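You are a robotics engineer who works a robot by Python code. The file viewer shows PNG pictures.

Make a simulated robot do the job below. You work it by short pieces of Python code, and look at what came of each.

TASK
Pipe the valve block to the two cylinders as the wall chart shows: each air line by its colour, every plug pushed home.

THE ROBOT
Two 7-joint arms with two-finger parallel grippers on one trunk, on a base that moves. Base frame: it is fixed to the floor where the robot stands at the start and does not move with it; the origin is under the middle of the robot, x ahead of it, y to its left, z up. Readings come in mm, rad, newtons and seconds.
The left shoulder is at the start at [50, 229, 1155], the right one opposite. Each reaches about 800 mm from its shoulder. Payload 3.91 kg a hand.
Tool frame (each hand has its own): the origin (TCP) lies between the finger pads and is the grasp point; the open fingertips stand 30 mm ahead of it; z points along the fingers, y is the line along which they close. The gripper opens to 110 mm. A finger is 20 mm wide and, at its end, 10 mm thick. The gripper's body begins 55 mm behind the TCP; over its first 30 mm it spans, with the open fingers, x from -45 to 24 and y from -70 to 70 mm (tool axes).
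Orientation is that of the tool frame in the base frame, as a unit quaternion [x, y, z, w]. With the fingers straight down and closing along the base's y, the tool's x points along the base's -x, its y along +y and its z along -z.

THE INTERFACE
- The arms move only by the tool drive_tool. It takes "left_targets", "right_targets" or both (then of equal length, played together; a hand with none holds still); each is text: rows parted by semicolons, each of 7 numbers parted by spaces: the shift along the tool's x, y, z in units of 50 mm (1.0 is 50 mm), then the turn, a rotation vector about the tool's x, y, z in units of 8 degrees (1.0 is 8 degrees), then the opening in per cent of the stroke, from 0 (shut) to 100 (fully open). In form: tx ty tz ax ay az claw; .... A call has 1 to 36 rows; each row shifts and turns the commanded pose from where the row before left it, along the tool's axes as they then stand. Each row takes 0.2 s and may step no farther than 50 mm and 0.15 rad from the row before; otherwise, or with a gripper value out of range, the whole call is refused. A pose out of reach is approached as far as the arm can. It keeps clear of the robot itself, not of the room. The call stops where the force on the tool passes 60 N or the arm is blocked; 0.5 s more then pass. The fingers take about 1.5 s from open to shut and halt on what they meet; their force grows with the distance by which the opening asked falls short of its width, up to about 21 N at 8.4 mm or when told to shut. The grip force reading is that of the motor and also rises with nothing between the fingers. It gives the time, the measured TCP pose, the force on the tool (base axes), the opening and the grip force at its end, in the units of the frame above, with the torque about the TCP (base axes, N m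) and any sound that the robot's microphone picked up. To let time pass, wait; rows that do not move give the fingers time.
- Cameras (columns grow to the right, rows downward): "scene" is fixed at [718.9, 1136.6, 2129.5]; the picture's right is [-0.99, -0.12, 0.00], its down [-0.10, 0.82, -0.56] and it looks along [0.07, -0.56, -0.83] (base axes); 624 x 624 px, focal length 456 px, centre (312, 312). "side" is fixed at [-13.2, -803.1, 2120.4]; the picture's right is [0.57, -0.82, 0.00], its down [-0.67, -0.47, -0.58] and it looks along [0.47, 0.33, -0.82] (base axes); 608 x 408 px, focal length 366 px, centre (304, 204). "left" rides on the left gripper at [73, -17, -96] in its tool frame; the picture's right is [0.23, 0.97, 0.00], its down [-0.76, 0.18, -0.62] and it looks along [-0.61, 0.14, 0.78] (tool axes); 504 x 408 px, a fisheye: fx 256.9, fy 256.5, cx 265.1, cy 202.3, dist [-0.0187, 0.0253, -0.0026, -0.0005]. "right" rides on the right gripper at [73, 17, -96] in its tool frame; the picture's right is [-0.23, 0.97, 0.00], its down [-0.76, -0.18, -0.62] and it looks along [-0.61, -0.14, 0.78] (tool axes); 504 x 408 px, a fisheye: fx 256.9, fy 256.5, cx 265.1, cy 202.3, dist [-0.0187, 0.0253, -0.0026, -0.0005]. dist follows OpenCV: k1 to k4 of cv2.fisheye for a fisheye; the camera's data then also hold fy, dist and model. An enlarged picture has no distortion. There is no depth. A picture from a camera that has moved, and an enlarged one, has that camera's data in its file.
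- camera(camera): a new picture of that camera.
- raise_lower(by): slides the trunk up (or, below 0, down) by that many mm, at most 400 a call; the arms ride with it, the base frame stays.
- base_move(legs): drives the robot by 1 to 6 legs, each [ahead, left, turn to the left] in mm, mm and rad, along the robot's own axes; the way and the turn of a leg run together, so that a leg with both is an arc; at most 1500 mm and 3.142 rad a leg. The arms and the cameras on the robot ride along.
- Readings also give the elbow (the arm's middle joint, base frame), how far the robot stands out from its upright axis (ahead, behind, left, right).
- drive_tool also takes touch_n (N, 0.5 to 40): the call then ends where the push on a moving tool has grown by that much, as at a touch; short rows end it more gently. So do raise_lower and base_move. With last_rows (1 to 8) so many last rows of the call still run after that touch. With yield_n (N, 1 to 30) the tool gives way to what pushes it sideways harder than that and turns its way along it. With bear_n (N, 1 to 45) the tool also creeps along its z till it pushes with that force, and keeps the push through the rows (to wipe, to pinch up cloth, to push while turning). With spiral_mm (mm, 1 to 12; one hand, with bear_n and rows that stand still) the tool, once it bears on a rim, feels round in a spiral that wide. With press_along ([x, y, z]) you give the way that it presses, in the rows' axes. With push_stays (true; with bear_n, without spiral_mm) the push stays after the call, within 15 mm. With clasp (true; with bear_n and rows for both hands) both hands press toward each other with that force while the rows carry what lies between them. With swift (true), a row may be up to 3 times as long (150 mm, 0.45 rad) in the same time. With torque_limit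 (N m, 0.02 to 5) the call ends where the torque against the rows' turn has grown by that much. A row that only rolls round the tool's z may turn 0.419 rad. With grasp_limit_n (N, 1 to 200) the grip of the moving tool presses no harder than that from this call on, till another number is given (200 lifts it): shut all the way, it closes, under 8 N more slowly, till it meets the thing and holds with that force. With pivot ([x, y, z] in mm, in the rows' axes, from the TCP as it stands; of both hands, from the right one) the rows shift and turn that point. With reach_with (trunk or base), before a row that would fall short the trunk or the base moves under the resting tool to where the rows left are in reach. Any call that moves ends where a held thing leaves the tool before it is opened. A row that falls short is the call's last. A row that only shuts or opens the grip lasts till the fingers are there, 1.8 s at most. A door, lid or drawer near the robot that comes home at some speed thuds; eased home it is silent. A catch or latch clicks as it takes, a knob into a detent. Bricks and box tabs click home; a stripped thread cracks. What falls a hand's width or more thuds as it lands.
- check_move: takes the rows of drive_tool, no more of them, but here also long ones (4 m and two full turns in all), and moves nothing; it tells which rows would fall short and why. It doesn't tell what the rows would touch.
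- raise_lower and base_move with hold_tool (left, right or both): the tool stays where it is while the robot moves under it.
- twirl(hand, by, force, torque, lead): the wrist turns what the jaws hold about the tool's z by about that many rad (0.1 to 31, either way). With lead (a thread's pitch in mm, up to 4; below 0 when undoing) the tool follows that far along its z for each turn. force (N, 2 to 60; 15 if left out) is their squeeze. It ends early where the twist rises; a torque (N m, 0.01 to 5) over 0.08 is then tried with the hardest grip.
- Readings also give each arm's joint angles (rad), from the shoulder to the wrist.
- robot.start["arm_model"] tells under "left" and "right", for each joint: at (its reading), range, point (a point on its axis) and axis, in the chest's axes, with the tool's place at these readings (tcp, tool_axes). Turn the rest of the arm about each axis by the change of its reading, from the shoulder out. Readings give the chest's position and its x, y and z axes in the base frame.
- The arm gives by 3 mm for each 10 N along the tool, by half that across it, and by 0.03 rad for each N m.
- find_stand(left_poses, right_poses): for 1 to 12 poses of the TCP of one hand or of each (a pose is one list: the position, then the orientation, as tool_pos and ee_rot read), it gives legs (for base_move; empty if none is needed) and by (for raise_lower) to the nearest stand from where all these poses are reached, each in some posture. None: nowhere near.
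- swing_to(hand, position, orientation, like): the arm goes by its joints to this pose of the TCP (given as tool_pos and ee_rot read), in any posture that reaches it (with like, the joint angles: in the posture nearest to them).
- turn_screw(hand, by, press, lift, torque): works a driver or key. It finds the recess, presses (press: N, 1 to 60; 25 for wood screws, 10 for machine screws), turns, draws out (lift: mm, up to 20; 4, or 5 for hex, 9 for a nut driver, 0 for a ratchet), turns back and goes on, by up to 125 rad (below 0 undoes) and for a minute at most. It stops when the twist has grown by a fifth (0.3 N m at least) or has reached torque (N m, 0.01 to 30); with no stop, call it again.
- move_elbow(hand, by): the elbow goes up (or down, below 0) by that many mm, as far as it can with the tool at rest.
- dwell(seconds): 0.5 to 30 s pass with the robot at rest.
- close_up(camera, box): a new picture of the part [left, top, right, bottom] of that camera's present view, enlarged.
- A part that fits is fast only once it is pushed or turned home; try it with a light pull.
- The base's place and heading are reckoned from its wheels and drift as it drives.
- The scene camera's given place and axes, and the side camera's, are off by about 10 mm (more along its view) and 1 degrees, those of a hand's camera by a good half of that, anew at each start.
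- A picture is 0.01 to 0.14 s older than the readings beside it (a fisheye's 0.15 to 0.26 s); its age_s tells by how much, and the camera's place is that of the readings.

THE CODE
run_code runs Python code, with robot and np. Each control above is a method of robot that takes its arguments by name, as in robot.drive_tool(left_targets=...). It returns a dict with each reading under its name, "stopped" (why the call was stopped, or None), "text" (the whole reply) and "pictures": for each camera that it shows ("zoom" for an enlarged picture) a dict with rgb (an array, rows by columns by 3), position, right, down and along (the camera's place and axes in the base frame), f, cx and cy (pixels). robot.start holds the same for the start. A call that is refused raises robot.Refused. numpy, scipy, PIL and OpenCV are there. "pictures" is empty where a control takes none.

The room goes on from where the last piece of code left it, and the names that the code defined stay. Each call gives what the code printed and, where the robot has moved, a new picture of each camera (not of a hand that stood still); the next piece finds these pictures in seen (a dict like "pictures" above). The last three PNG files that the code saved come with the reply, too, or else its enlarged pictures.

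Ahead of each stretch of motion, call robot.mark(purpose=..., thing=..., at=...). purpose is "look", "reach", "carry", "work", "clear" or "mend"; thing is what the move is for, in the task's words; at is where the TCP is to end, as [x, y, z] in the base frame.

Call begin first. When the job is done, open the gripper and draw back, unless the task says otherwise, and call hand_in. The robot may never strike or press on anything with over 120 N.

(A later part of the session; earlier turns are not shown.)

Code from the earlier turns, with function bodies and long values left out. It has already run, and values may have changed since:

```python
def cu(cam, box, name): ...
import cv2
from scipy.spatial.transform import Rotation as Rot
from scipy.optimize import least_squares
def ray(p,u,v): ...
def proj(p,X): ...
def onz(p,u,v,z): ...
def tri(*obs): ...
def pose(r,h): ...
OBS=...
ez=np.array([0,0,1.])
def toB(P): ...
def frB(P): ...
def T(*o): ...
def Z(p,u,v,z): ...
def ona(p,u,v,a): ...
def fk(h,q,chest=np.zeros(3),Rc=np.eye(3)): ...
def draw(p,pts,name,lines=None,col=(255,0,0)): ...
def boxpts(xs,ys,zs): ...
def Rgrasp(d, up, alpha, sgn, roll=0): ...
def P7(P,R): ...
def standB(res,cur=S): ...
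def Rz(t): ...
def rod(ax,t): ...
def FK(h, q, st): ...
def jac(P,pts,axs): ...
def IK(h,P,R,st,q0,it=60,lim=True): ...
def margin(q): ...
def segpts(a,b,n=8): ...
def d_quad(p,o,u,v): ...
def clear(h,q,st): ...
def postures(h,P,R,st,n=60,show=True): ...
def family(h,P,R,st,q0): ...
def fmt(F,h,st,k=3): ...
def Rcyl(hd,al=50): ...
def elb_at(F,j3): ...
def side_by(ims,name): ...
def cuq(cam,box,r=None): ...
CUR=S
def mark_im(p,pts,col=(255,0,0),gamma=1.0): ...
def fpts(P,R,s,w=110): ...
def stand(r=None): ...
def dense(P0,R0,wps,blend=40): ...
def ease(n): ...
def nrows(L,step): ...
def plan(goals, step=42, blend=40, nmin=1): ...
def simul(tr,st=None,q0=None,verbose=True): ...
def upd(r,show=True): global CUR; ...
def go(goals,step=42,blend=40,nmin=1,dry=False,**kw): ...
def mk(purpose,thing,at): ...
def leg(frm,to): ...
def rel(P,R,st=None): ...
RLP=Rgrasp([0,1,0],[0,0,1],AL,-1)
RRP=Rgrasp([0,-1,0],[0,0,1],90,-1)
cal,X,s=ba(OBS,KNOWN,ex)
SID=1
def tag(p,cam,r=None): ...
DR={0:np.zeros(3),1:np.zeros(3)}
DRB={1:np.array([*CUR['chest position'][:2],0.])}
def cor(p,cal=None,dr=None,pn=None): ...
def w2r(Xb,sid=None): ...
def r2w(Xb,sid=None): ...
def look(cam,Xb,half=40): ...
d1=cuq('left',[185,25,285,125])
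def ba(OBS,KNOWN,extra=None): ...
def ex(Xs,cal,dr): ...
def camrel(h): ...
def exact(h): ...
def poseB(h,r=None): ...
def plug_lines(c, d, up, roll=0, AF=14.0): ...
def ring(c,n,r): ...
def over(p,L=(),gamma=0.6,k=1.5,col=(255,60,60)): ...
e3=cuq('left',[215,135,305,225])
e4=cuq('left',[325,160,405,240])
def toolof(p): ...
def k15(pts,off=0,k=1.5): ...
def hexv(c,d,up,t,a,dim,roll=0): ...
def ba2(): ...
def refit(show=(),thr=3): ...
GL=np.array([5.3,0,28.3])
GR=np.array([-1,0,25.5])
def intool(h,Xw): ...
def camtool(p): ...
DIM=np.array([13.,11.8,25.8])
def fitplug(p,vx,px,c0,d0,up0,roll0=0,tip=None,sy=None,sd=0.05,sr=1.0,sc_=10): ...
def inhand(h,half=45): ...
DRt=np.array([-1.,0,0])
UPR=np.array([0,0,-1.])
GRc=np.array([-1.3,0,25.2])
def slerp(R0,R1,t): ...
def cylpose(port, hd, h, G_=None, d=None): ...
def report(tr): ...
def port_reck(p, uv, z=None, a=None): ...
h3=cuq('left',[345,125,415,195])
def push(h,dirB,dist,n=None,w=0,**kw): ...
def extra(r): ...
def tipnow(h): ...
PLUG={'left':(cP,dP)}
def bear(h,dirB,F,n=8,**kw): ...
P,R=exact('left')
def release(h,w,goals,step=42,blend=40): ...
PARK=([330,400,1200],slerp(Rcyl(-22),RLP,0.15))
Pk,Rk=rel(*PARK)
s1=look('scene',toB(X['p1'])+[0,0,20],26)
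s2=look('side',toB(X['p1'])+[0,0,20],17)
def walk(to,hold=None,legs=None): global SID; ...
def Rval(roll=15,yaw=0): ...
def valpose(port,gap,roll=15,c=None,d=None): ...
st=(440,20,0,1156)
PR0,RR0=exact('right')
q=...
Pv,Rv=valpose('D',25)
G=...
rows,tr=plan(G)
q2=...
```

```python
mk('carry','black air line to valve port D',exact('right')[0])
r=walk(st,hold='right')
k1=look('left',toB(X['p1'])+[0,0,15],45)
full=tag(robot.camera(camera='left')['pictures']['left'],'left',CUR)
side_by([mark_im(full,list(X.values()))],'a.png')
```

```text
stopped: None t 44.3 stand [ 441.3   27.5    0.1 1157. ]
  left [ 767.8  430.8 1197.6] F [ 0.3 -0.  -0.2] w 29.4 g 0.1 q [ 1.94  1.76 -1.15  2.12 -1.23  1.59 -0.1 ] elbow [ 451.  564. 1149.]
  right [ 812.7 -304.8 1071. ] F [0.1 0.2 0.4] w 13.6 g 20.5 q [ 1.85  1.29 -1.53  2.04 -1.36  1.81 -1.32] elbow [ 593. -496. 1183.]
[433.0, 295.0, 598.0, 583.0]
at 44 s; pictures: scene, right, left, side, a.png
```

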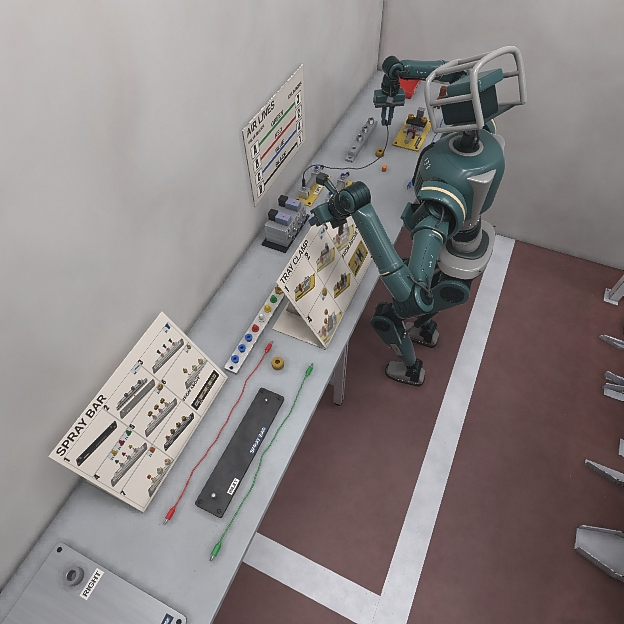

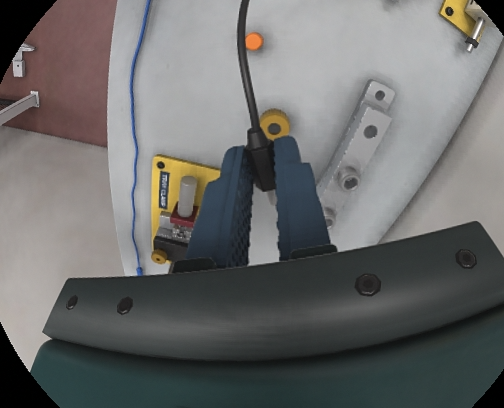

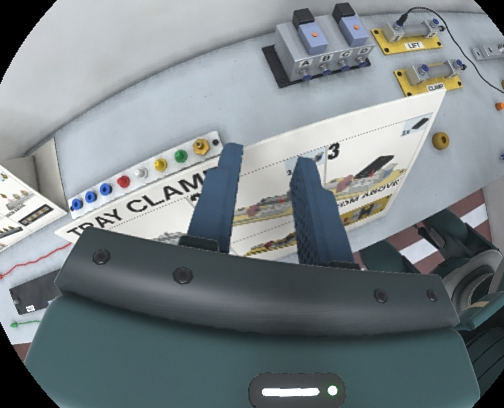

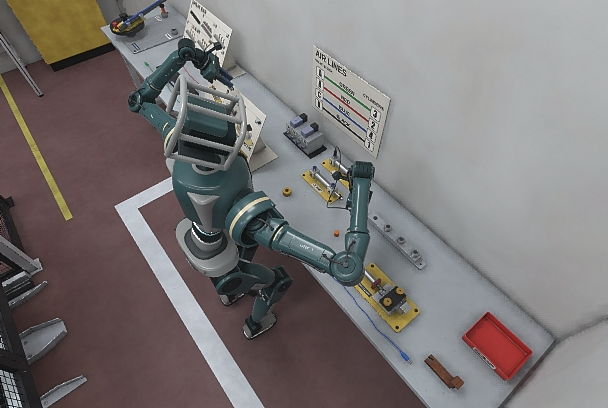

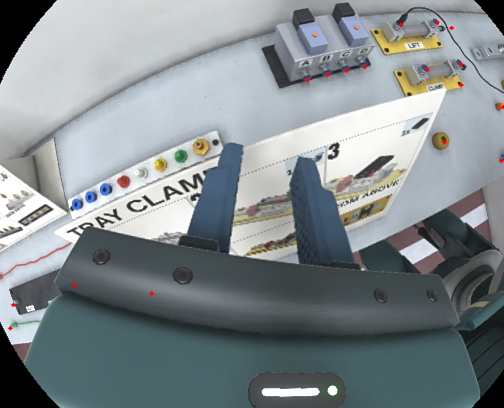

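```python
k1=cuq('left',[295,30,379,114]); k2=cuq('left',[395,10,479,94]); k3=cuq('right',[225,20,345,140])
side_by([mark_im(c,list(X.values())) for c in(k1,k2,k3)],'a.png')
h2=inhand('right'); side_by([over(h2)],'b.png')
```

```text
at 44 s; pictures: a.png, b.png
```

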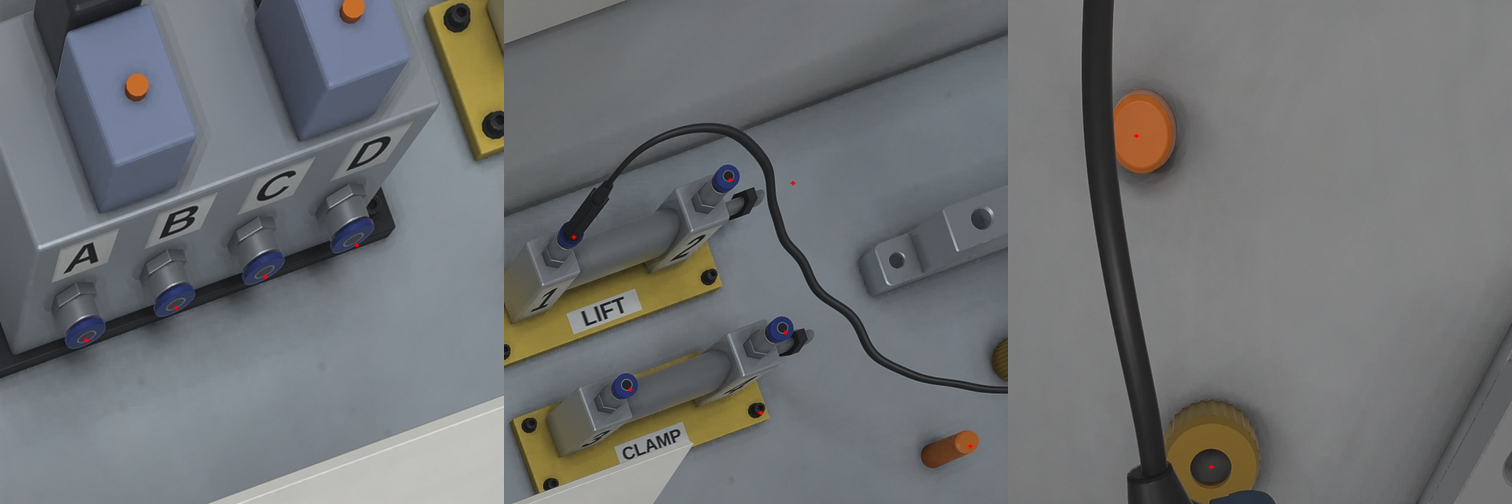

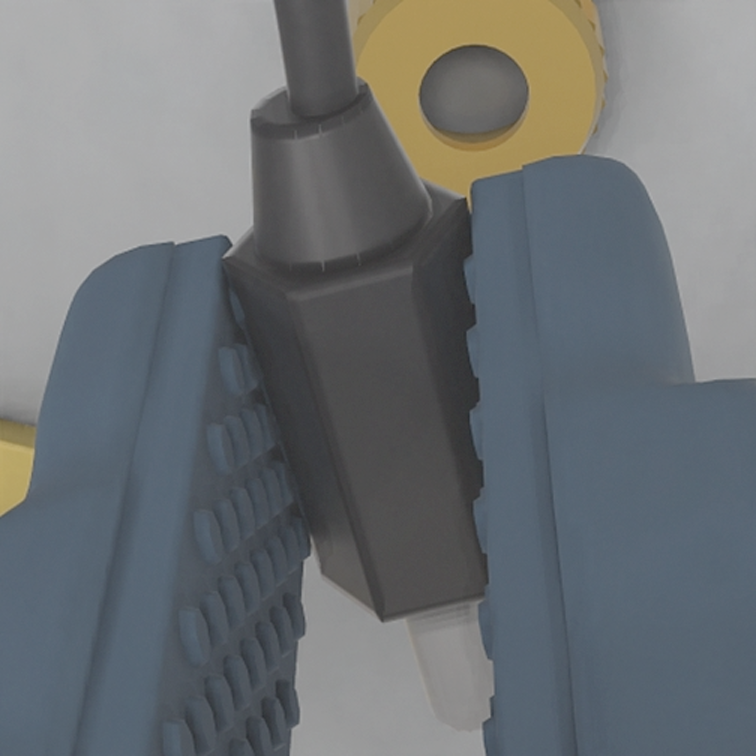

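```python
for n,uv in zip('ABCD',((86,334),(175,301),(264,269),(353,237))): OBS[n].append((k1,*uv))
OBS['p2'].append((k2,728-504,176)); OBS['p3'].append((k2,626-504,384)); OBS['p4'].append((k2,782-504,327)); OBS['scr'].append((k2,757-504,409)); OBS['cap'].append((k2,966-504,442))
OBS['cap'].append((k3,1141-1008,132)); OBS['nut2'].append((k3,1211-1008,467))
OBS['p2'].append((h3,247,273))
for p in(k3,h3,e3,e4,d1): p['sig']=3
refit(['p1','p2','p3','p4','A','B','C','D'],thr=5)
cR_,dR_,uR_=fitplug(h2,[(-1,0),(-1,60),(-1,120),(-1,180),(1,120),(1,180)],k15([(469,198),(411,268),(284,296),(222,256),(383,622),(322,574)]),GRc,DRt,UPR,tip=k15([(462,700)])[0],sy=0.3,sc_=1.5,sd=0.02)
PLUG['right']=(cR_,dR_)
```

```text
scene [ 12.1  -6.4 -17.8] [-0.42 -1.42  0.81]
side [ 3.3  6.  -7.2] [ 0.07  0.06 -0.29]
left [-0.1 -0.5 -0.4] [-0.01 -0.58  0.49]
right [-10.   -1.1   8.1] [ 0.31 -0.24 -0.02]
drift {1: ([-0.9, 0.5], -0.0), 2: ([-3.9, -1.9], 0.1)} cost 44.237116854490154
p1 [1018.8   25.3  921.1] reck [1021.9   27.2  921.1]
p2 [1019.2  -95.6  921.1] reck [1022.2  -93.6  921.1]
p3 [903.5  25.  921.1] reck [906.7  27.1 921.1]
p4 [903.8 -94.9 921.2] reck [906.7 -92.8 921.2]
A [940.8 280.7 904.2] reck [944.4 282.7 904.2]
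B [940.9 240.6 904.2] reck [944.4 242.7 904.2]
C [940.6 200.6 904.2] reck [944.  202.7 904.2]
D [940.2 160.3 904.2] reck [943.6 162.4 904.2]
  res p2 4 left [ 6.4 -0.6]
  res scr 5 left [6.8 0.3]
plug in tool [-0.66 -0.07 24.02] dir [-1.    -0.003  0.016] alpha 89.1 roll -3.2 rms 0.89
at 44 s; pictures: none, as the robot has not moved
```

```python
Pv,Rv=valpose('D',22,c=cR_,d=dR_)
G={'right':([([730,-140,1110],Rval(0,-10)),([722,20,1100],Rval(5,10)),([810,125,1000],Rval(12,8)),(Pv-[25,0,-10],Rv),(Pv,Rv)],0)}
mk('carry','black air line to valve port D',Pv)
r=go(G,step=34)
def portrings(names): return [ring(toB(X[n]),[1,0,0] if n in 'ABCD' else ez,r_) for n in names for r_ in(3.6,8.3)]
h2=look('right',toB(X['D'])+[-15,0,0],60)
s1=look('scene',toB(X['D'])+[-15,0,0],26); s2=look('side',toB(X['D'])+[-15,0,0],17)
side_by([over(h2,portrings('CD')),over(s1,portrings('CD'),k=1.2)],'a.png'); side_by([over(s2,portrings('CD'))],'b.png')
```

```text
right 24 rows ok True min clr(placard,wall,table) [ 59. 144. 110.] margin 0.19 q [ 1.52 -0.01 -1.66  1.32 -1.55  1.22 -1.82] elbow [ 801. -178. 1140.]
stopped: None t 49.5 stand [ 441.5   27.3    0.1 1156.4]
  left [ 767.8  429.3 1198. ] F [-0.3 -0.2  0.5] w 29.4 g 0.0 q [ 1.94  1.75 -1.15  2.12 -1.23  1.59 -0.1 ] elbow [ 452.  563. 1149.]
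  right [897.9 155.4 925.5] F [ 0.3  0.1 -0.1] w 13.6 g 20.9 q [ 1.51 -0.02 -1.64  1.3  -1.56  1.23 -1.84] elbow [ 803. -176. 1134.]
  err right [ 3.2 -0.9 -1.9] [-0.24  0.07  0.21]
at 50 s; pictures: scene, right, side, a.png, b.png
```

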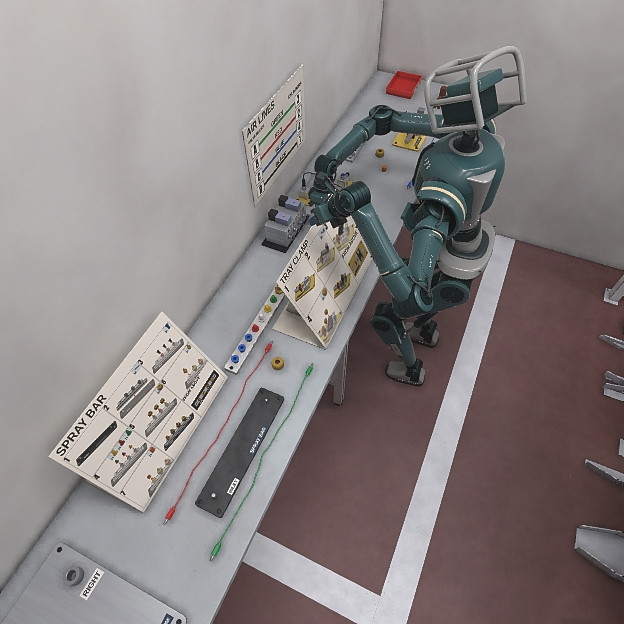

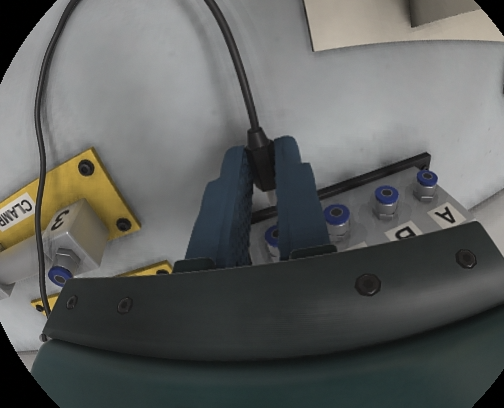

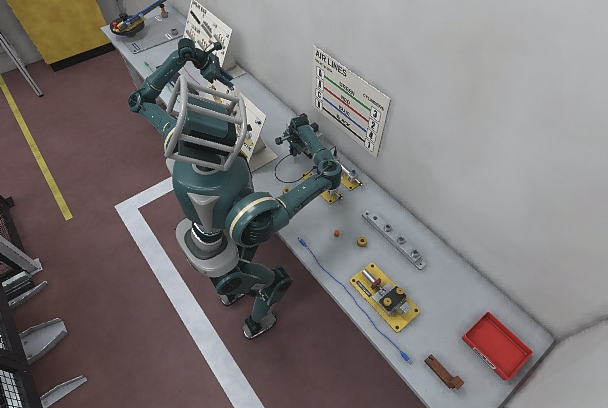

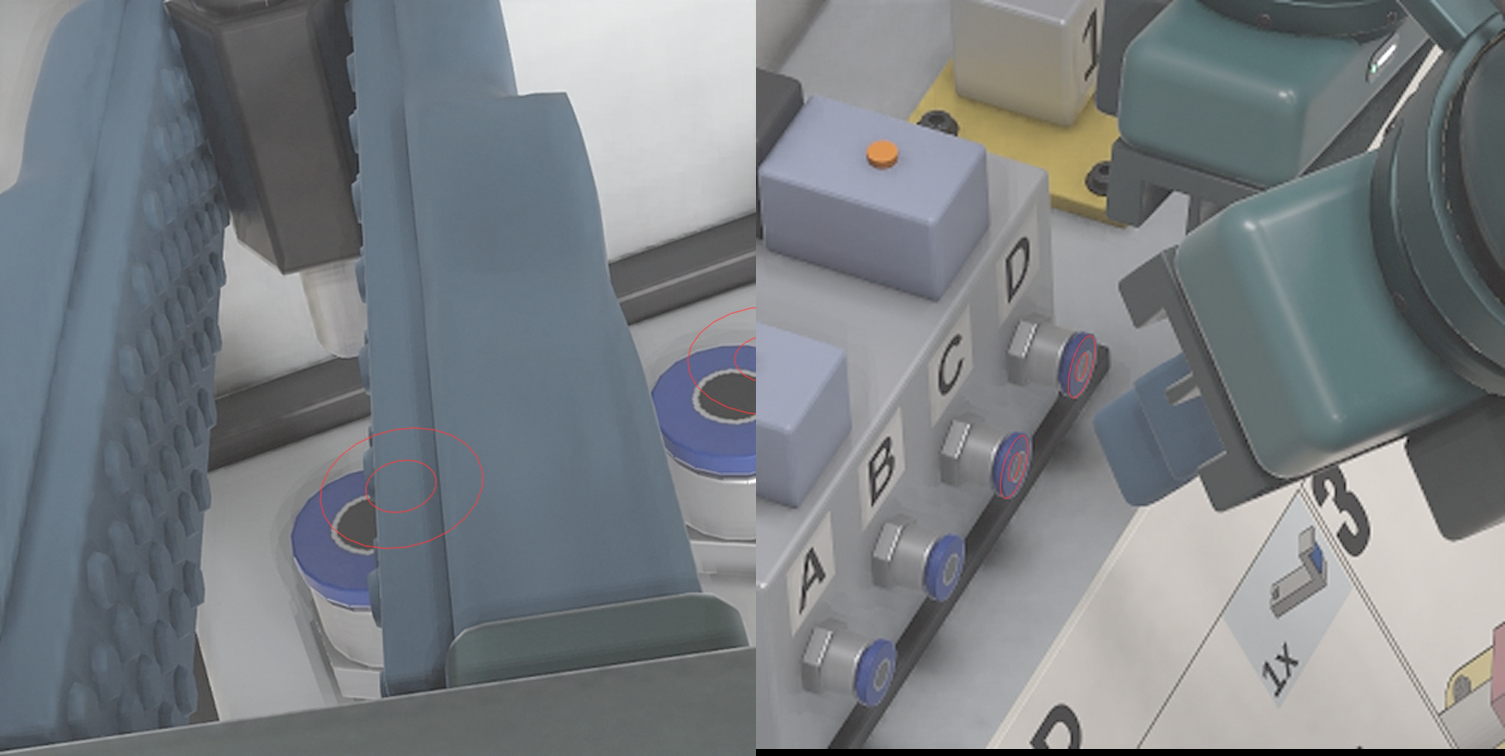

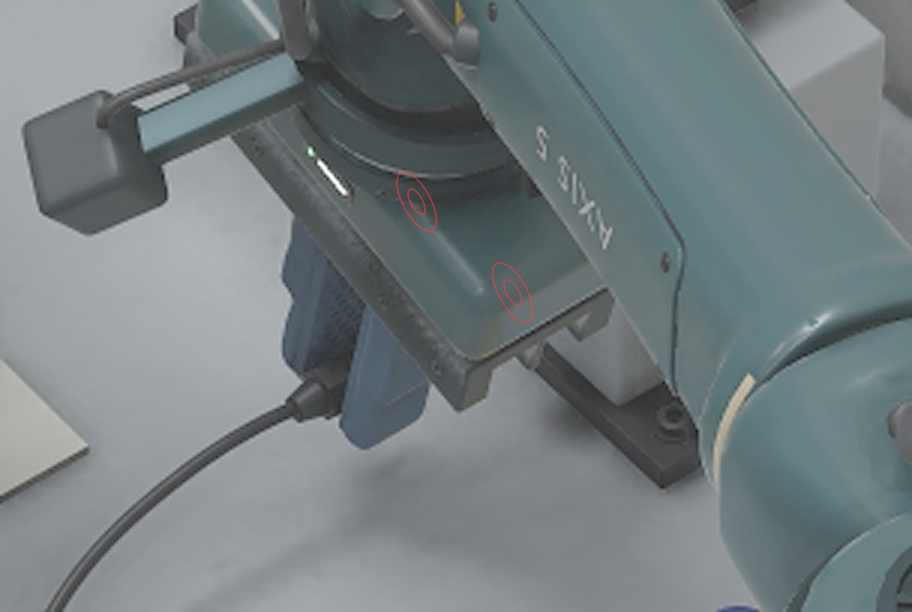

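```python
m1=cuq('right',[315,160,405,250]); m2=cuq('right',[380,140,470,230]); m3=cuq('right',[30,150,150,300])
side_by([mark_im(c,list(X.values())) for c in(m1,m2,m3)],'a.png')
def ringfit(p,uv0,rad=60):
    # centre of the light ring round the bore, from the inner edge of the blue face
    im=p['rgb'].astype(float); bl=(im[...,2]-im[...,0])/(im.sum(2)+30)
    from scipy.ndimage import map_coordinates,gaussian_filter
    bl=gaussian_filter(bl,0.8); pts=[]
    for a in np.radians(np.arange(0,360,6)):
        t=np.arange(2,rad,0.25); v=map_coordinates(bl,[uv0[1]+t*np.sin(a),uv0[0]+t*np.cos(a)],order=1)
        if v.max()<0.13: continue
        th=(v[:8].mean()+v.max())/2; i=np.argmax(v>th); pts.append([uv0[0]+t[i]*np.cos(a),uv0[1]+t[i]*np.sin(a)])
    e=cv2.fitEllipse(np.array(pts,np.float32)); return np.array(e[0]),e[1],len(pts)
```

```text
at 50 s; pictures: a.png
```

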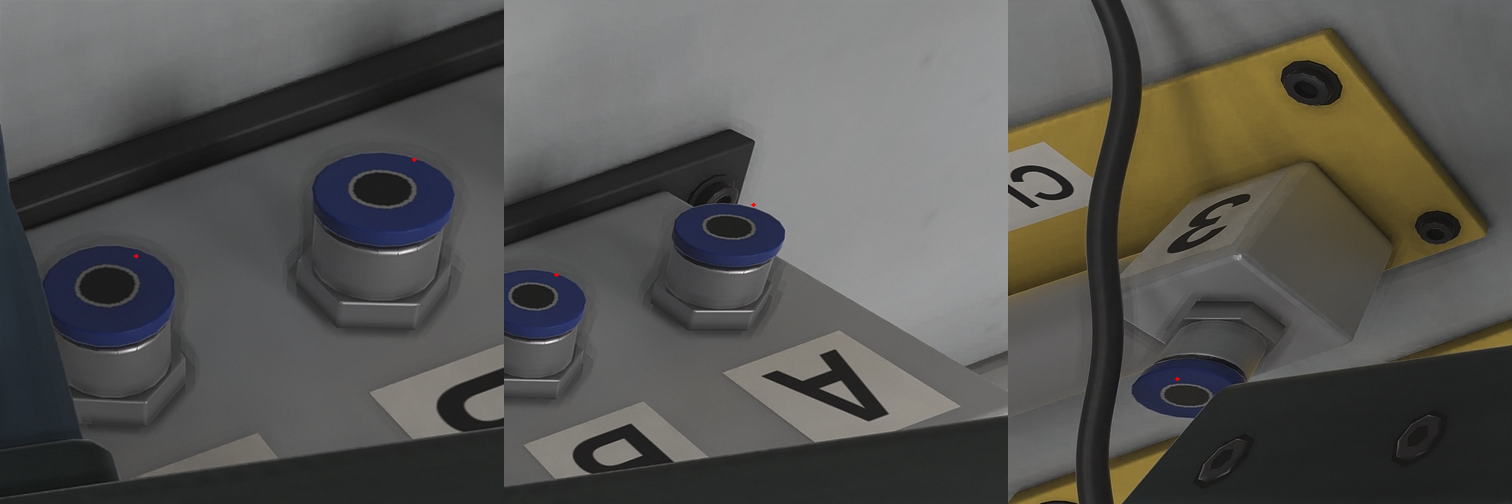

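```python
ob=[]
for p,n,uv in((m1,'C',(107,286)),(m1,'B',(383,189)),(m2,'A',(729-504,227)),(m2,'B',(533-504,296))):
    e=ringfit(p,uv); print(n,uv,e); ob.append((p,n,e[0]))
ob.append((m3,'p3',np.array([1187-1008,396.]))); ob.append((h2,'D',np.array(k15([(369,528)])[0])))
WP={n:toB(X[n]) for n in('p1','p2','p3','p4','A','B','C','D')}
va=np.mean([WP[n] for n in 'ABCD'],0)
for i,n in enumerate('ABCD'): WP[n]=va+[0,60-40*i,0]
def locate(ob,srot=0.004):
    # world (bench) points -> reckoned-by-this-picture: returns function
    c0=np.mean([WP[n] for _,n,_ in ob],0)
    qs=[cor(p,None,{k:np.zeros(3) for k in DR}) for p,_,_ in ob]
    def mp(x,W): return w2r(c0)+x[:3]+Rot.from_rotvec(x[3:]).apply(W-c0)
    def f(x): return np.concatenate([(proj(q,frB(mp(x,WP[n])))-uv)/1.0 for q,(p,n,uv) in zip(qs,ob)]+[x[:3]/8,x[3:5]/srot,x[5:]/0.01])
    s=least_squares(f,np.zeros(6)); cov=np.linalg.inv(s.jac.T@s.jac)
    print('shift',s.x[:3].round(2),'rot',np.degrees(s.x[3:]).round(2),'sd',np.sqrt(np.diag(cov))[:3].round(2),'res',s.fun[:-6].round(1))
    return lambda W: mp(s.x,W)
mp=locate(ob); print('D',mp(WP['D']),'tip',tipnow('right'))
mp2=locate(ob[:4]+ob[5:]); print('D',mp2(WP['D']))
P,R=exact('right'); print(R@dR_, poseB('right',CUR)[0],P)
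print('scale along the block vs camera', [np.linalg.norm(WP['p3']-WP['D'])])
```

```text
C (107, 286) (array([106.862, 285.542]), (44.366458892822266, 66.43018341064453), 60)
B (383, 189) (array([382.128, 188.921]), (39.839866638183594, 70.60076141357422), 60)
A (225, 227) (array([224.755, 226.65 ]), (26.116987228393555, 55.7338981628418), 60)
B (29, 296) (array([ 28.875, 296.135]), (29.179166793823242, 51.803279876708984), 60)
shift [ 4.35 -4.16 -0.54] rot [0.35 0.08 0.57] sd [0.12 0.12 0.11] res [-0.5  1.7 -0.5 -0.3  0.  -1.  -0.4 -0.2 -0.6 -0.5  1.9 -0.2]
D [948.71  158.55  903.448] tip [924.712 161.506 902.186]
shift [ 3.26 -4.42  0.32] rot [-0.03  0.   -0.03] sd [0.28 0.16 0.27] res [-0.3  1.1  0.3 -0.3 -0.2 -0.1  0.1 -0.2  0.1 -0.7]
D [947.336 158.205 904.537]
[ 1.     0.004 -0.001] [897.565 155.808 927.8  ] [897.906 155.355 925.454]
scale along the block vs camera [np.float64(141.55800164307027)]
at 50 s; pictures: none, as the robot has not moved
```

```python
Dp=np.array([947.8,158.3,904.1]); P,R=exact('right'); dl=Dp-tipnow('right')
mk('carry','black air line to valve port D',P+dl-[5,0,0])
r=go({'right':([(P+dl-[12,0,0],R),(P+dl-[5,0,0],R)],0)},step=6,blend=4)
def axis_lines(h,gaps):
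    P,R=exact(h); c,d=PLUG[h]; return [[r2w(v) for v in ring(P+R@(c+d*(DIM[2]+g)),R@d,r_)] for g,r_ in gaps]
h2=look('right',r2w(tipnow('right')),45); m1=cuq('right',[315,140,445,240])
side_by([over(h2,axis_lines('right',[(-1.5,3),(5,3.6),(5,8.3)])),over(m1,k=1)],'a.png')
```

```text
right 5 rows ok True min clr(placard,wall,table) [ 72. 123. 109.] margin 0.38 q [ 1.51 -0.02 -1.63  1.22 -1.54  1.24 -1.91] elbow [ 801. -174. 1136.]
stopped: None t 51.0 stand [ 441.4   27.4    0.1 1156.4]
  left [ 767.7  429.3 1198. ] F [-0.5 -0.1  0.1] w 29.4 g 0.2 q [ 1.94  1.75 -1.15  2.12 -1.23  1.59 -0.1 ] elbow [ 452.  563. 1149.]
  right [914.5 153.1 928.2] F [-0.6 -0.4 -0.5] w 13.6 g 20.4 q [ 1.51 -0.03 -1.63  1.23 -1.54  1.24 -1.9 ] elbow [ 800. -175. 1140.]
  err right [-1.5  1.   0.8] [-0.06 -0.02 -0.07]
at 51 s; pictures: scene, right, side, a.png
```

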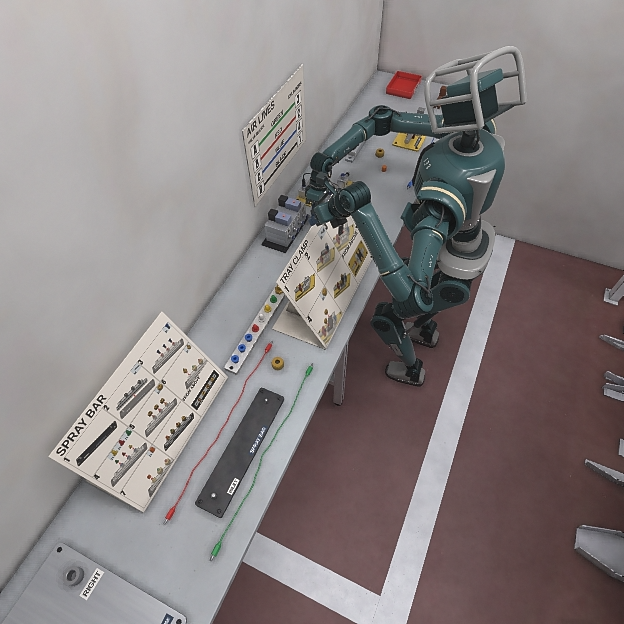

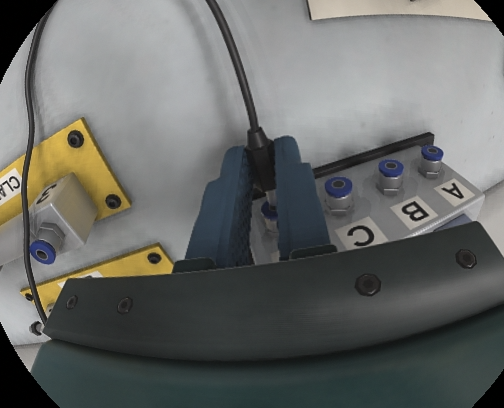

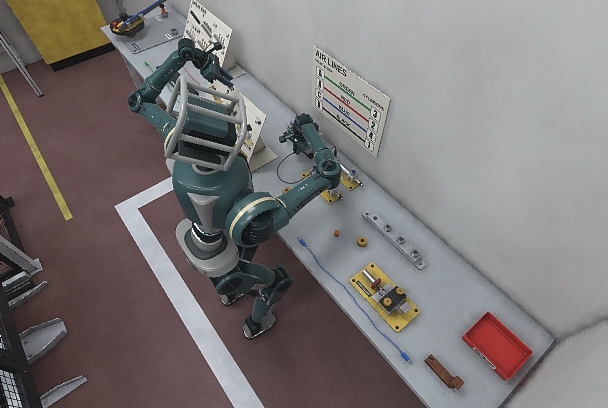

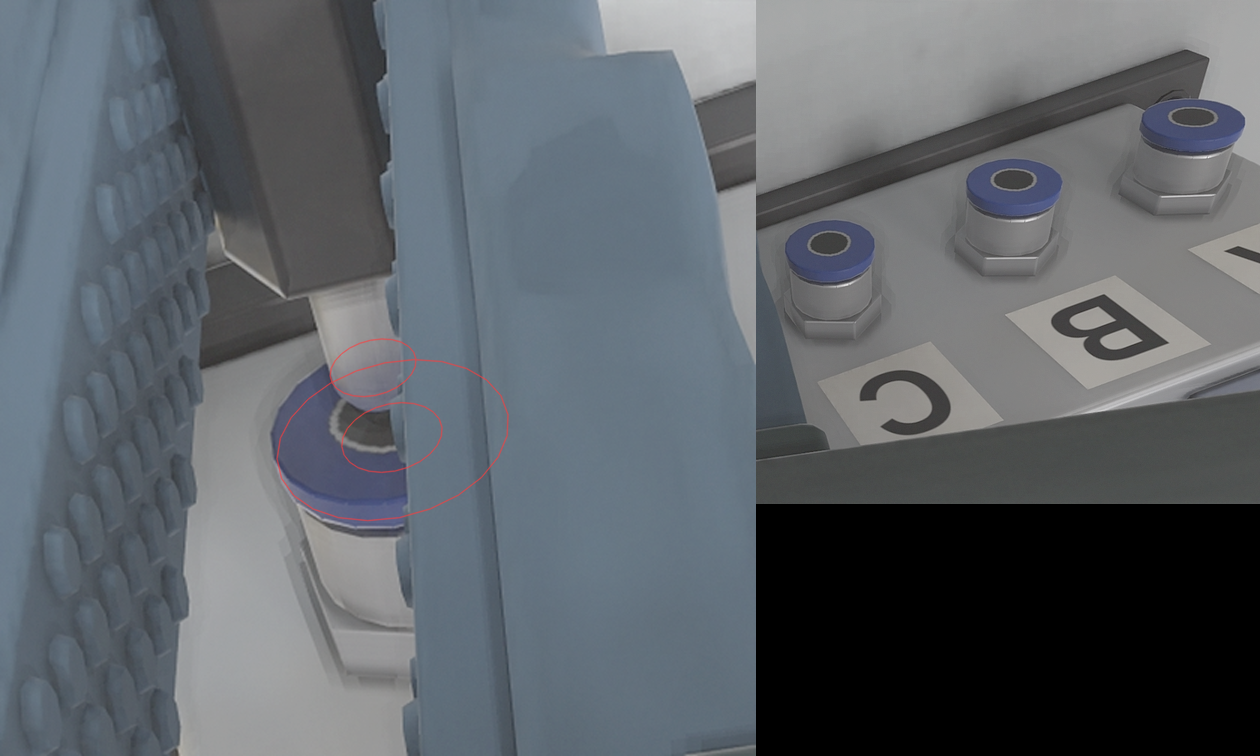

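```python
def autoports(h,names,half=30,mp0=None):
    ob=[]; ims=[]
    for n in names:
        Xw=r2w(mp0(WP[n])) if mp0 else WP[n]
        p=look(h,Xw,half); u0=proj(cor(p),frB(Xw))
        # nearest dark bore enclosed by blue
        im=p['rgb'].astype(float); bl=((im[...,2]-im[...,0])/(im.sum(2)+30)>0.14).astype(np.uint8)
        from scipy.ndimage import binary_fill_holes,label,center_of_mass,binary_opening
        holes=binary_opening(binary_fill_holes(bl)&(bl==0),iterations=2); lb,k=label(holes)
        cs=[np.array(center_of_mass(lb==i))[::-1] for i in range(1,k+1) if (lb==i).sum()>150]
        if not cs: print(n,'not seen'); continue
        c=min(cs,key=lambda c:np.linalg.norm(c-u0))
        if np.linalg.norm(c-u0)>130: print(n,'far'); continue
        e=ringfit(p,c,90); ob.append((p,n,e[0])); im=p['rgb'].copy(); cv2.circle(im,tuple(int(v) for v in e[0]),3,(255,0,0),-1); ims.append(cv2.resize(im,None,fx=.5,fy=.5))
    if ims: side_by(ims,'c.png')
    return ob
ob=autoports('right',['A','B','C','p3'],mp0=mp)
mp=locate(ob); print('D',mp(WP['D']),'tip',tipnow('right'),'D from own view',port_reck(h2,k15([(382,416)])[0],z=mp(WP['D'])[2]))
mp2=locate(ob[:3]); print('D',mp2(WP['D']))
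```

```text
shift [ 0.75 -3.03  0.46] rot [0.14 0.19 0.34] sd [0.08 0.11 0.08] res [-0.3 -0.9 -0.6 -1.   0.8  1.9 -0.2 -0.7]
D [944.943 159.676 904.551] tip [941.295 159.237 904.905] D from own view [944.54  159.021 904.551]
shift [ 0.02 -3.24  0.98] rot [ 0.04 -0.   -0.05] sd [0.31 0.27 0.37] res [ 0.   0.5 -0.1 -0.8  0.1  0.4]
D [944.095 159.386 905.11 ]
at 51 s; pictures: c.png
```

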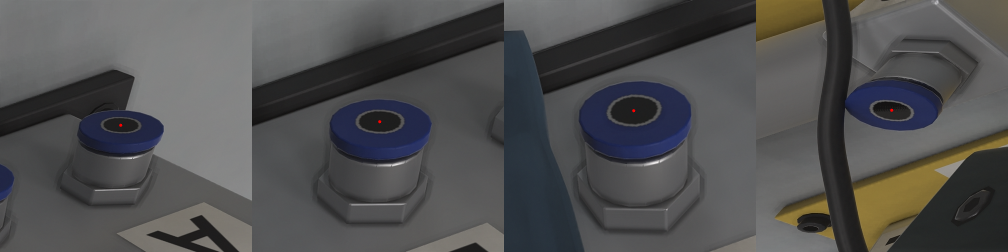

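```python
Dp=mp(WP['D'])
mk('work','black plug into valve port D',exact('right')[0]+[17,0,0])
r=bear('right',[1,0,0],18,n=10)
print('depth',tipnow('right')-Dp)
h2=look('right',r2w(tipnow('right')-[14,0,0]),45); side_by([over(h2)],'a.png')
```

```text
stopped: None | moved [17.2 -0.8 -0.3] turn [-0.1  1.1  0.2] F [-17.2  -4.2   1.3] w 13.6
  >> heard: snap
depth [13.122 -1.145 -0.462]
at 53 s; pictures: scene, right, side, a.png
```

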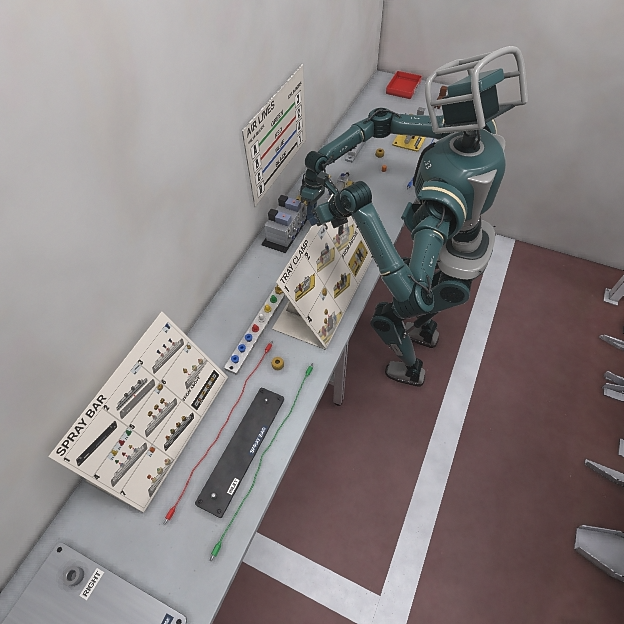

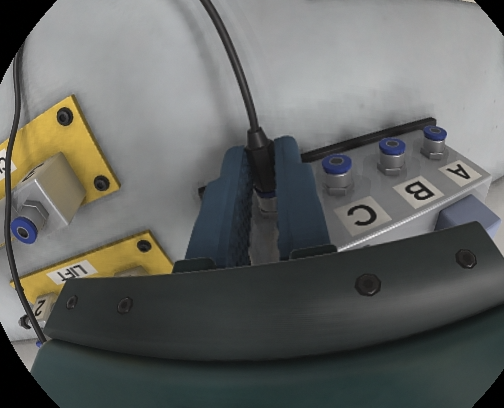

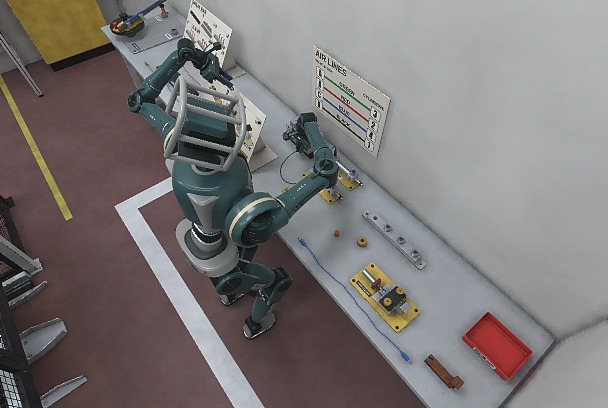

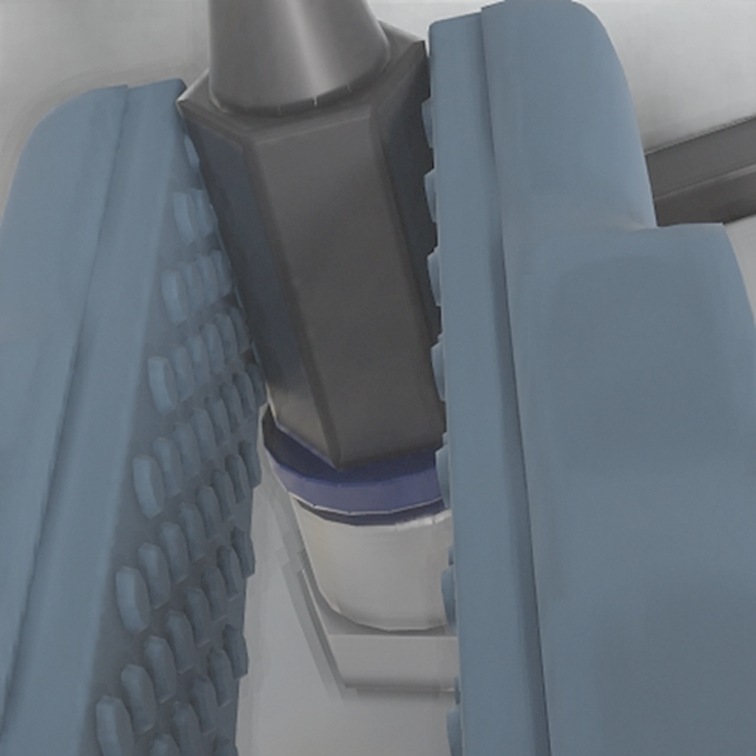

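```python
mk('work','light pull on black plug in port D',exact('right')[0]-[1,0,0])
r=push('right',[-1,0,0],5.5,n=6,touch_n=23)
print('depth',tipnow('right')-Dp)
h2=look('right',r2w(tipnow('right')-[14,0,0]),45); side_by([over(h2)],'a.png')
```

```text
stopped: None | moved [-1.7  0.3 -0.3] F [-7.5 -4.3  1.7] w 13.6
depth [11.638 -1.06  -0.62 ]
at 55 s; pictures: scene, side, a.png
```

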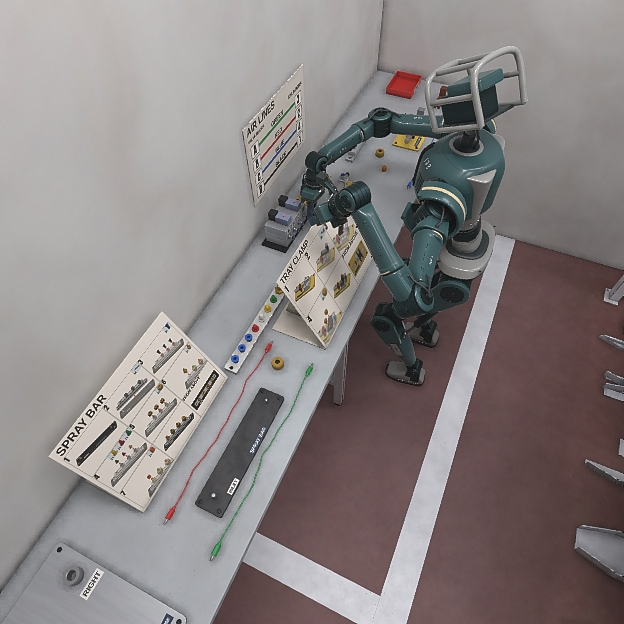

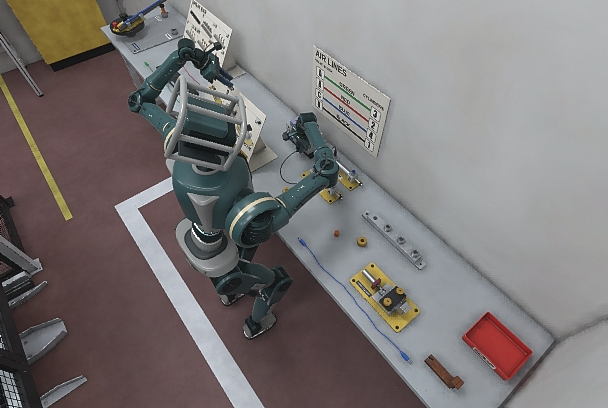

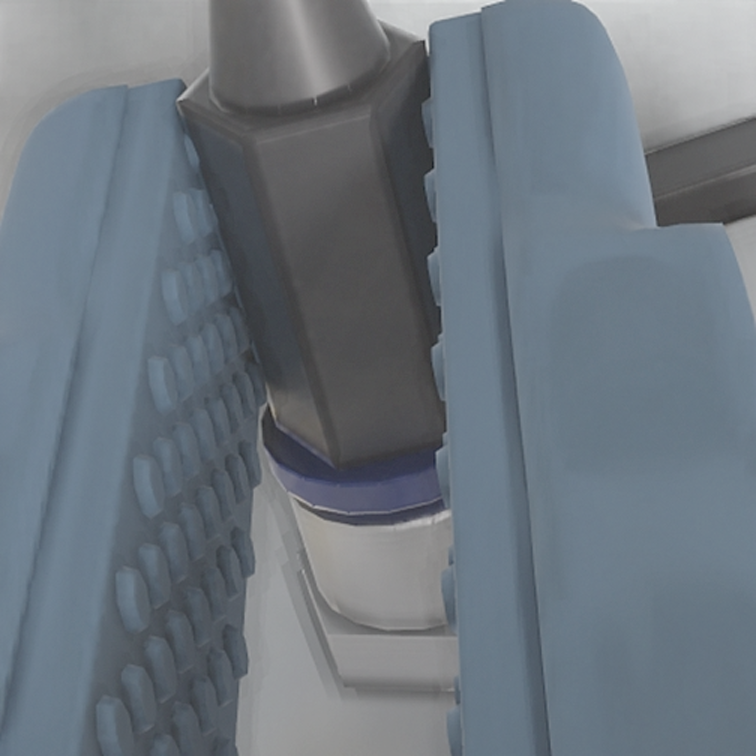

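```python
r=push('right',[-1,0,0],9,n=6,touch_n=12.5)
print('depth',tipnow('right')-Dp)
h2=look('right',r2w(tipnow('right')-[14,0,0]),45); side_by([over(h2)],'a.png')
```

```text
stopped: None | moved [0.4 0.3 0.5] F [ 7.3  1.1 -0.8] w 13.6
depth [12.596 -0.735  0.565]
at 56 s; pictures: scene, side, a.png
```

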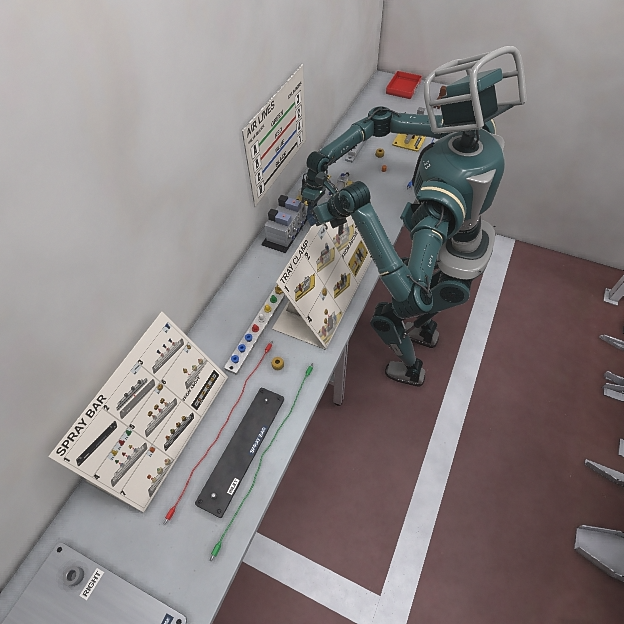

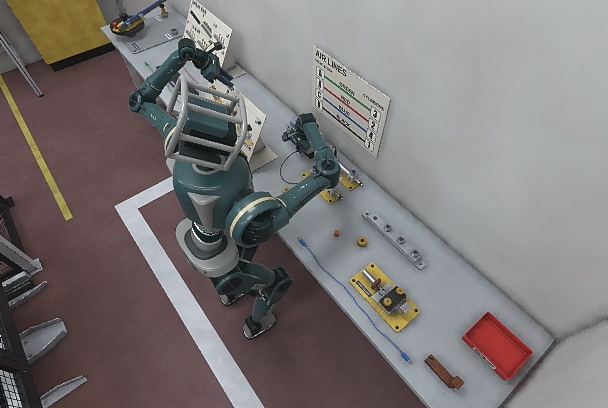

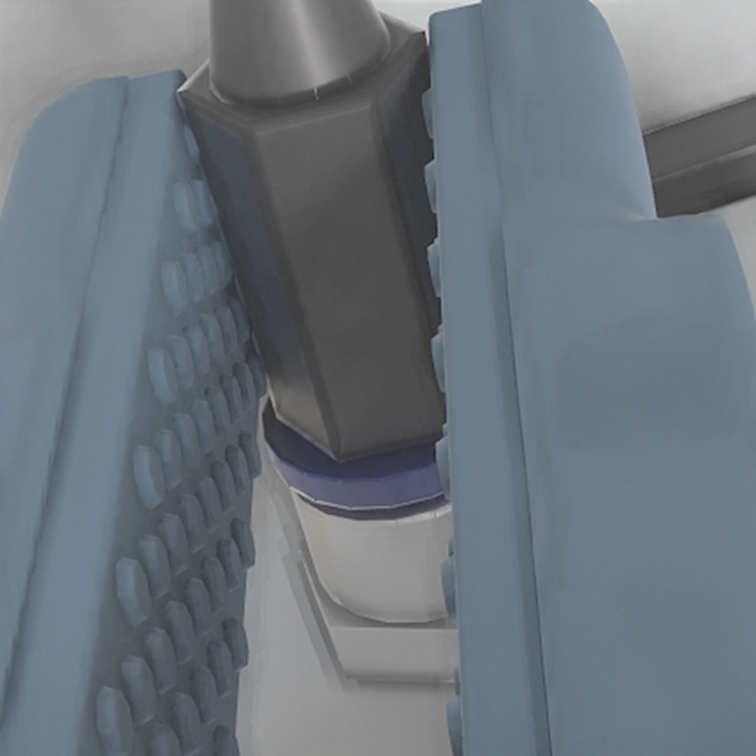

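```python
P,R=exact('right')
Pr,Rr=rel([390,-305,1030],RRP)
G={'right':([(P-R[:,2]*60,R),([860,50,1100],slerp(R,Rr,0.35)),([840,-130,1090],slerp(R,Rr,0.75)),(Pr,Rr)],27)}
mk('clear','black plug in valve port D',Pr)
r=release('right',27,G,step=40)
s2=cuq('side',[265,110,375,210]); 
side_by([over(s2)],'a.png')
st=(270,-430,0,1156)
PLb=np.array([654,-208,865.])-RLP@GL+[0,-8,50]; PRb=np.array([654,-742,865.])-RRP@GR+[0,0,50]
PLk,RLk=rel(*PARK,st)
at,L=dense(PLk,RLk,[(PLb+[0,20,60],RLP),(PLb,RLP)]); t1=[at(t) for t in np.linspace(0,L,12)]
Ph,Rh=cylpose('p4',-12,35); at,L=dense(PLb,RLP,[(PLb+[20,0,70],RLP),([820,-130,1040],slerp(RLP,Rh,.85)),(Ph,Rh)]); t2=[at(t) for t in np.linspace(0,L,15)]
q=simul({'left':t1,'right':[(PRb,RRP)]},st); simul({'left':t2},st,q)
```

```text
right 17 rows ok True min clr(placard,wall,table) [ 80. 111. 126.] margin 0.34 q [ 1.83  1.21 -1.66  2.04 -1.42  1.67 -0.74] elbow [ 617. -485. 1187.]
stopped: None t 61.1 stand [ 440.7   25.7    0.1 1155.4]
  left [ 767.7  428.8 1197.8] F [0.7 0.2 0.1] w 29.4 g 0.1 q [ 1.94  1.75 -1.15  2.12 -1.23  1.59 -0.1 ] elbow [ 455.  566. 1150.]
  right [ 832.2 -278.5 1028.3] F [0.6 0.2 0.1] w 29.8 g 0.0 q [ 1.8   1.21 -1.62  2.03 -1.42  1.69 -0.75] elbow [ 616. -485. 1182.]
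left 12 rows ok True min clr(placard,wall,table) [287. 381.  88.] margin 0.0 q [ 1.67  0.49 -1.92  1.96 -1.68  1.95 -0.12] elbow [ 601.  -71. 1178.]
right 1 rows ok True min clr(placard,wall,table) [862.  13. 136.] margin 0.53 q [ 1.64  1.25 -1.73  2.07 -1.6   1.47 -0.75] elbow [ 437. -947. 1160.]
left 15 rows ok True min clr(placard,wall,table) [228. 209.  88.] margin 0.0 q [ 1.49  1.13 -1.58  1.64 -1.98  0.68  0.49] elbow [ 469.   71. 1143.]
at 61 s; pictures: scene, right, side, a.png
```

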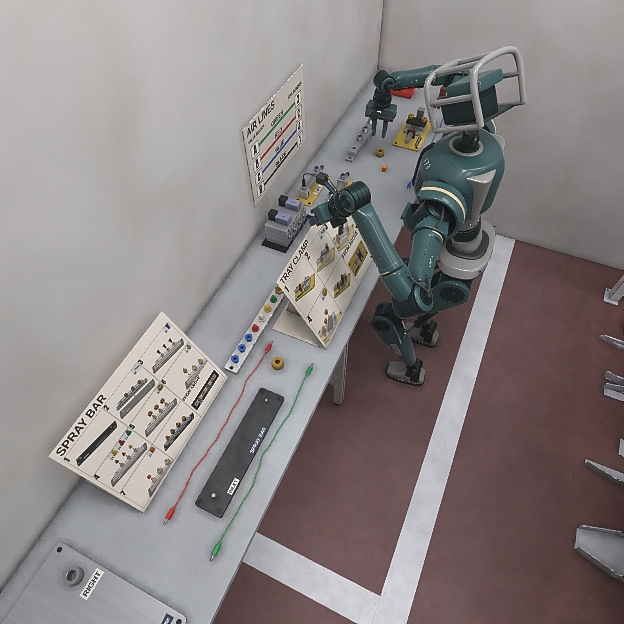

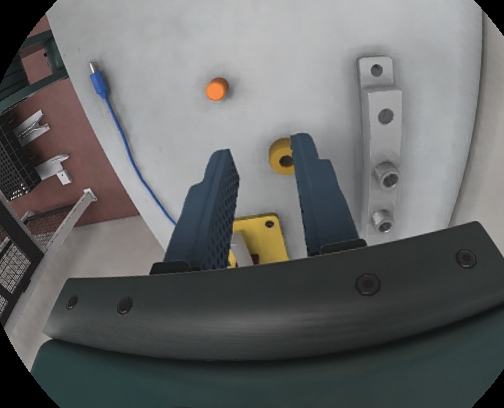

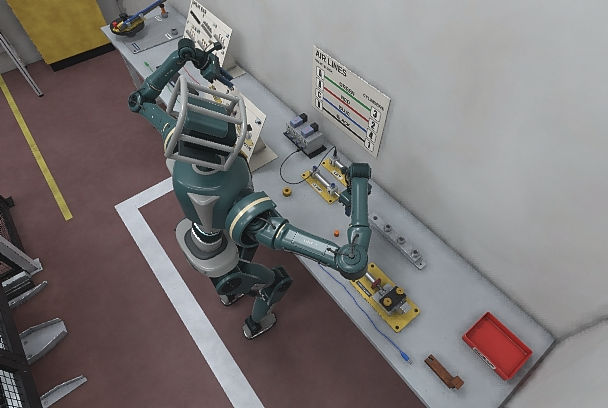

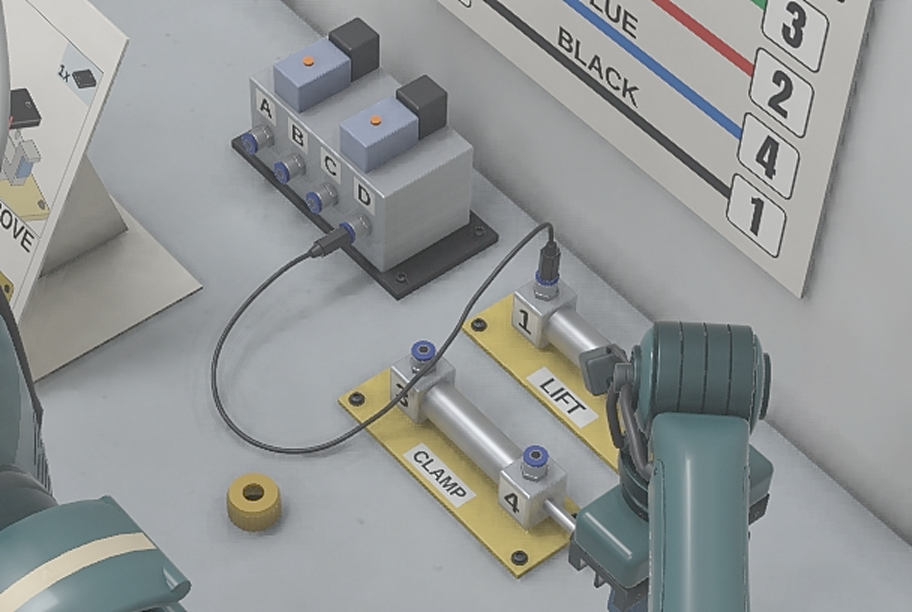

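```python
st=(165,-390,0,1156)
PLk,RLk=rel(*PARK,st)
at,L=dense(PLk,RLk,[(PLb+[-10,20,70],slerp(RLk,RLP,.9)),(PLb,RLP)]); t1=[at(t) for t in np.linspace(0,L,12)]
q=simul({'left':t1,'right':[(PRb,RRP)]},st); simul({'left':t2,'right':[(np.array([700,-400,1060.]),Rval(0,-50))]},st,q)
mk('reach','blue air line',rel([390,-305,1030],RRP,st)[0])
r=walk(st)
```

```text
left 12 rows ok True min clr(placard,wall,table) [329. 382.  88.] margin 0.0 q [ 1.58  0.28 -1.81  1.45 -1.82  1.98 -0.44] elbow [ 518.  -93. 1153.]
right 1 rows ok True min clr(placard,wall,table) [862.  83. 137.] margin 0.54 q [ 1.61  1.05 -1.71  1.59 -1.55  1.47 -1.03] elbow [ 388. -877. 1161.]
left 15 rows ok True min clr(placard,wall,table) [228. 209.  88.] margin 0.0 q [ 1.38  0.74 -1.35  1.13 -1.92  0.74  0.25] elbow [ 454.   34. 1115.]
right 1 rows ok True min clr(placard,wall,table) [543. 322. 243.] margin 0.33 q [ 1.76  0.13 -1.56  1.1  -1.42  1.68 -1.28] elbow [ 520. -638. 1214.]
stopped: None t 65.1 stand [ 166.  -387.3   -0.3 1155.3]
  left [ 497.5   12.1 1198.9] F [ 0.  -0.8  0.4] w 29.4 g 0.1 q [ 1.94  1.75 -1.15  2.12 -1.23  1.59 -0.1 ] elbow [ 181.  153. 1148.]
  right [ 553.8 -695.9 1029.1] F [0.1 0.  0.5] w 29.8 g 0.0 q [ 1.8   1.21 -1.62  2.03 -1.42  1.69 -0.75] elbow [ 340. -898. 1186.]
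[447.0, 295.0, 597.0, 575.0]
at 65 s; pictures: scene, right, left, side
```

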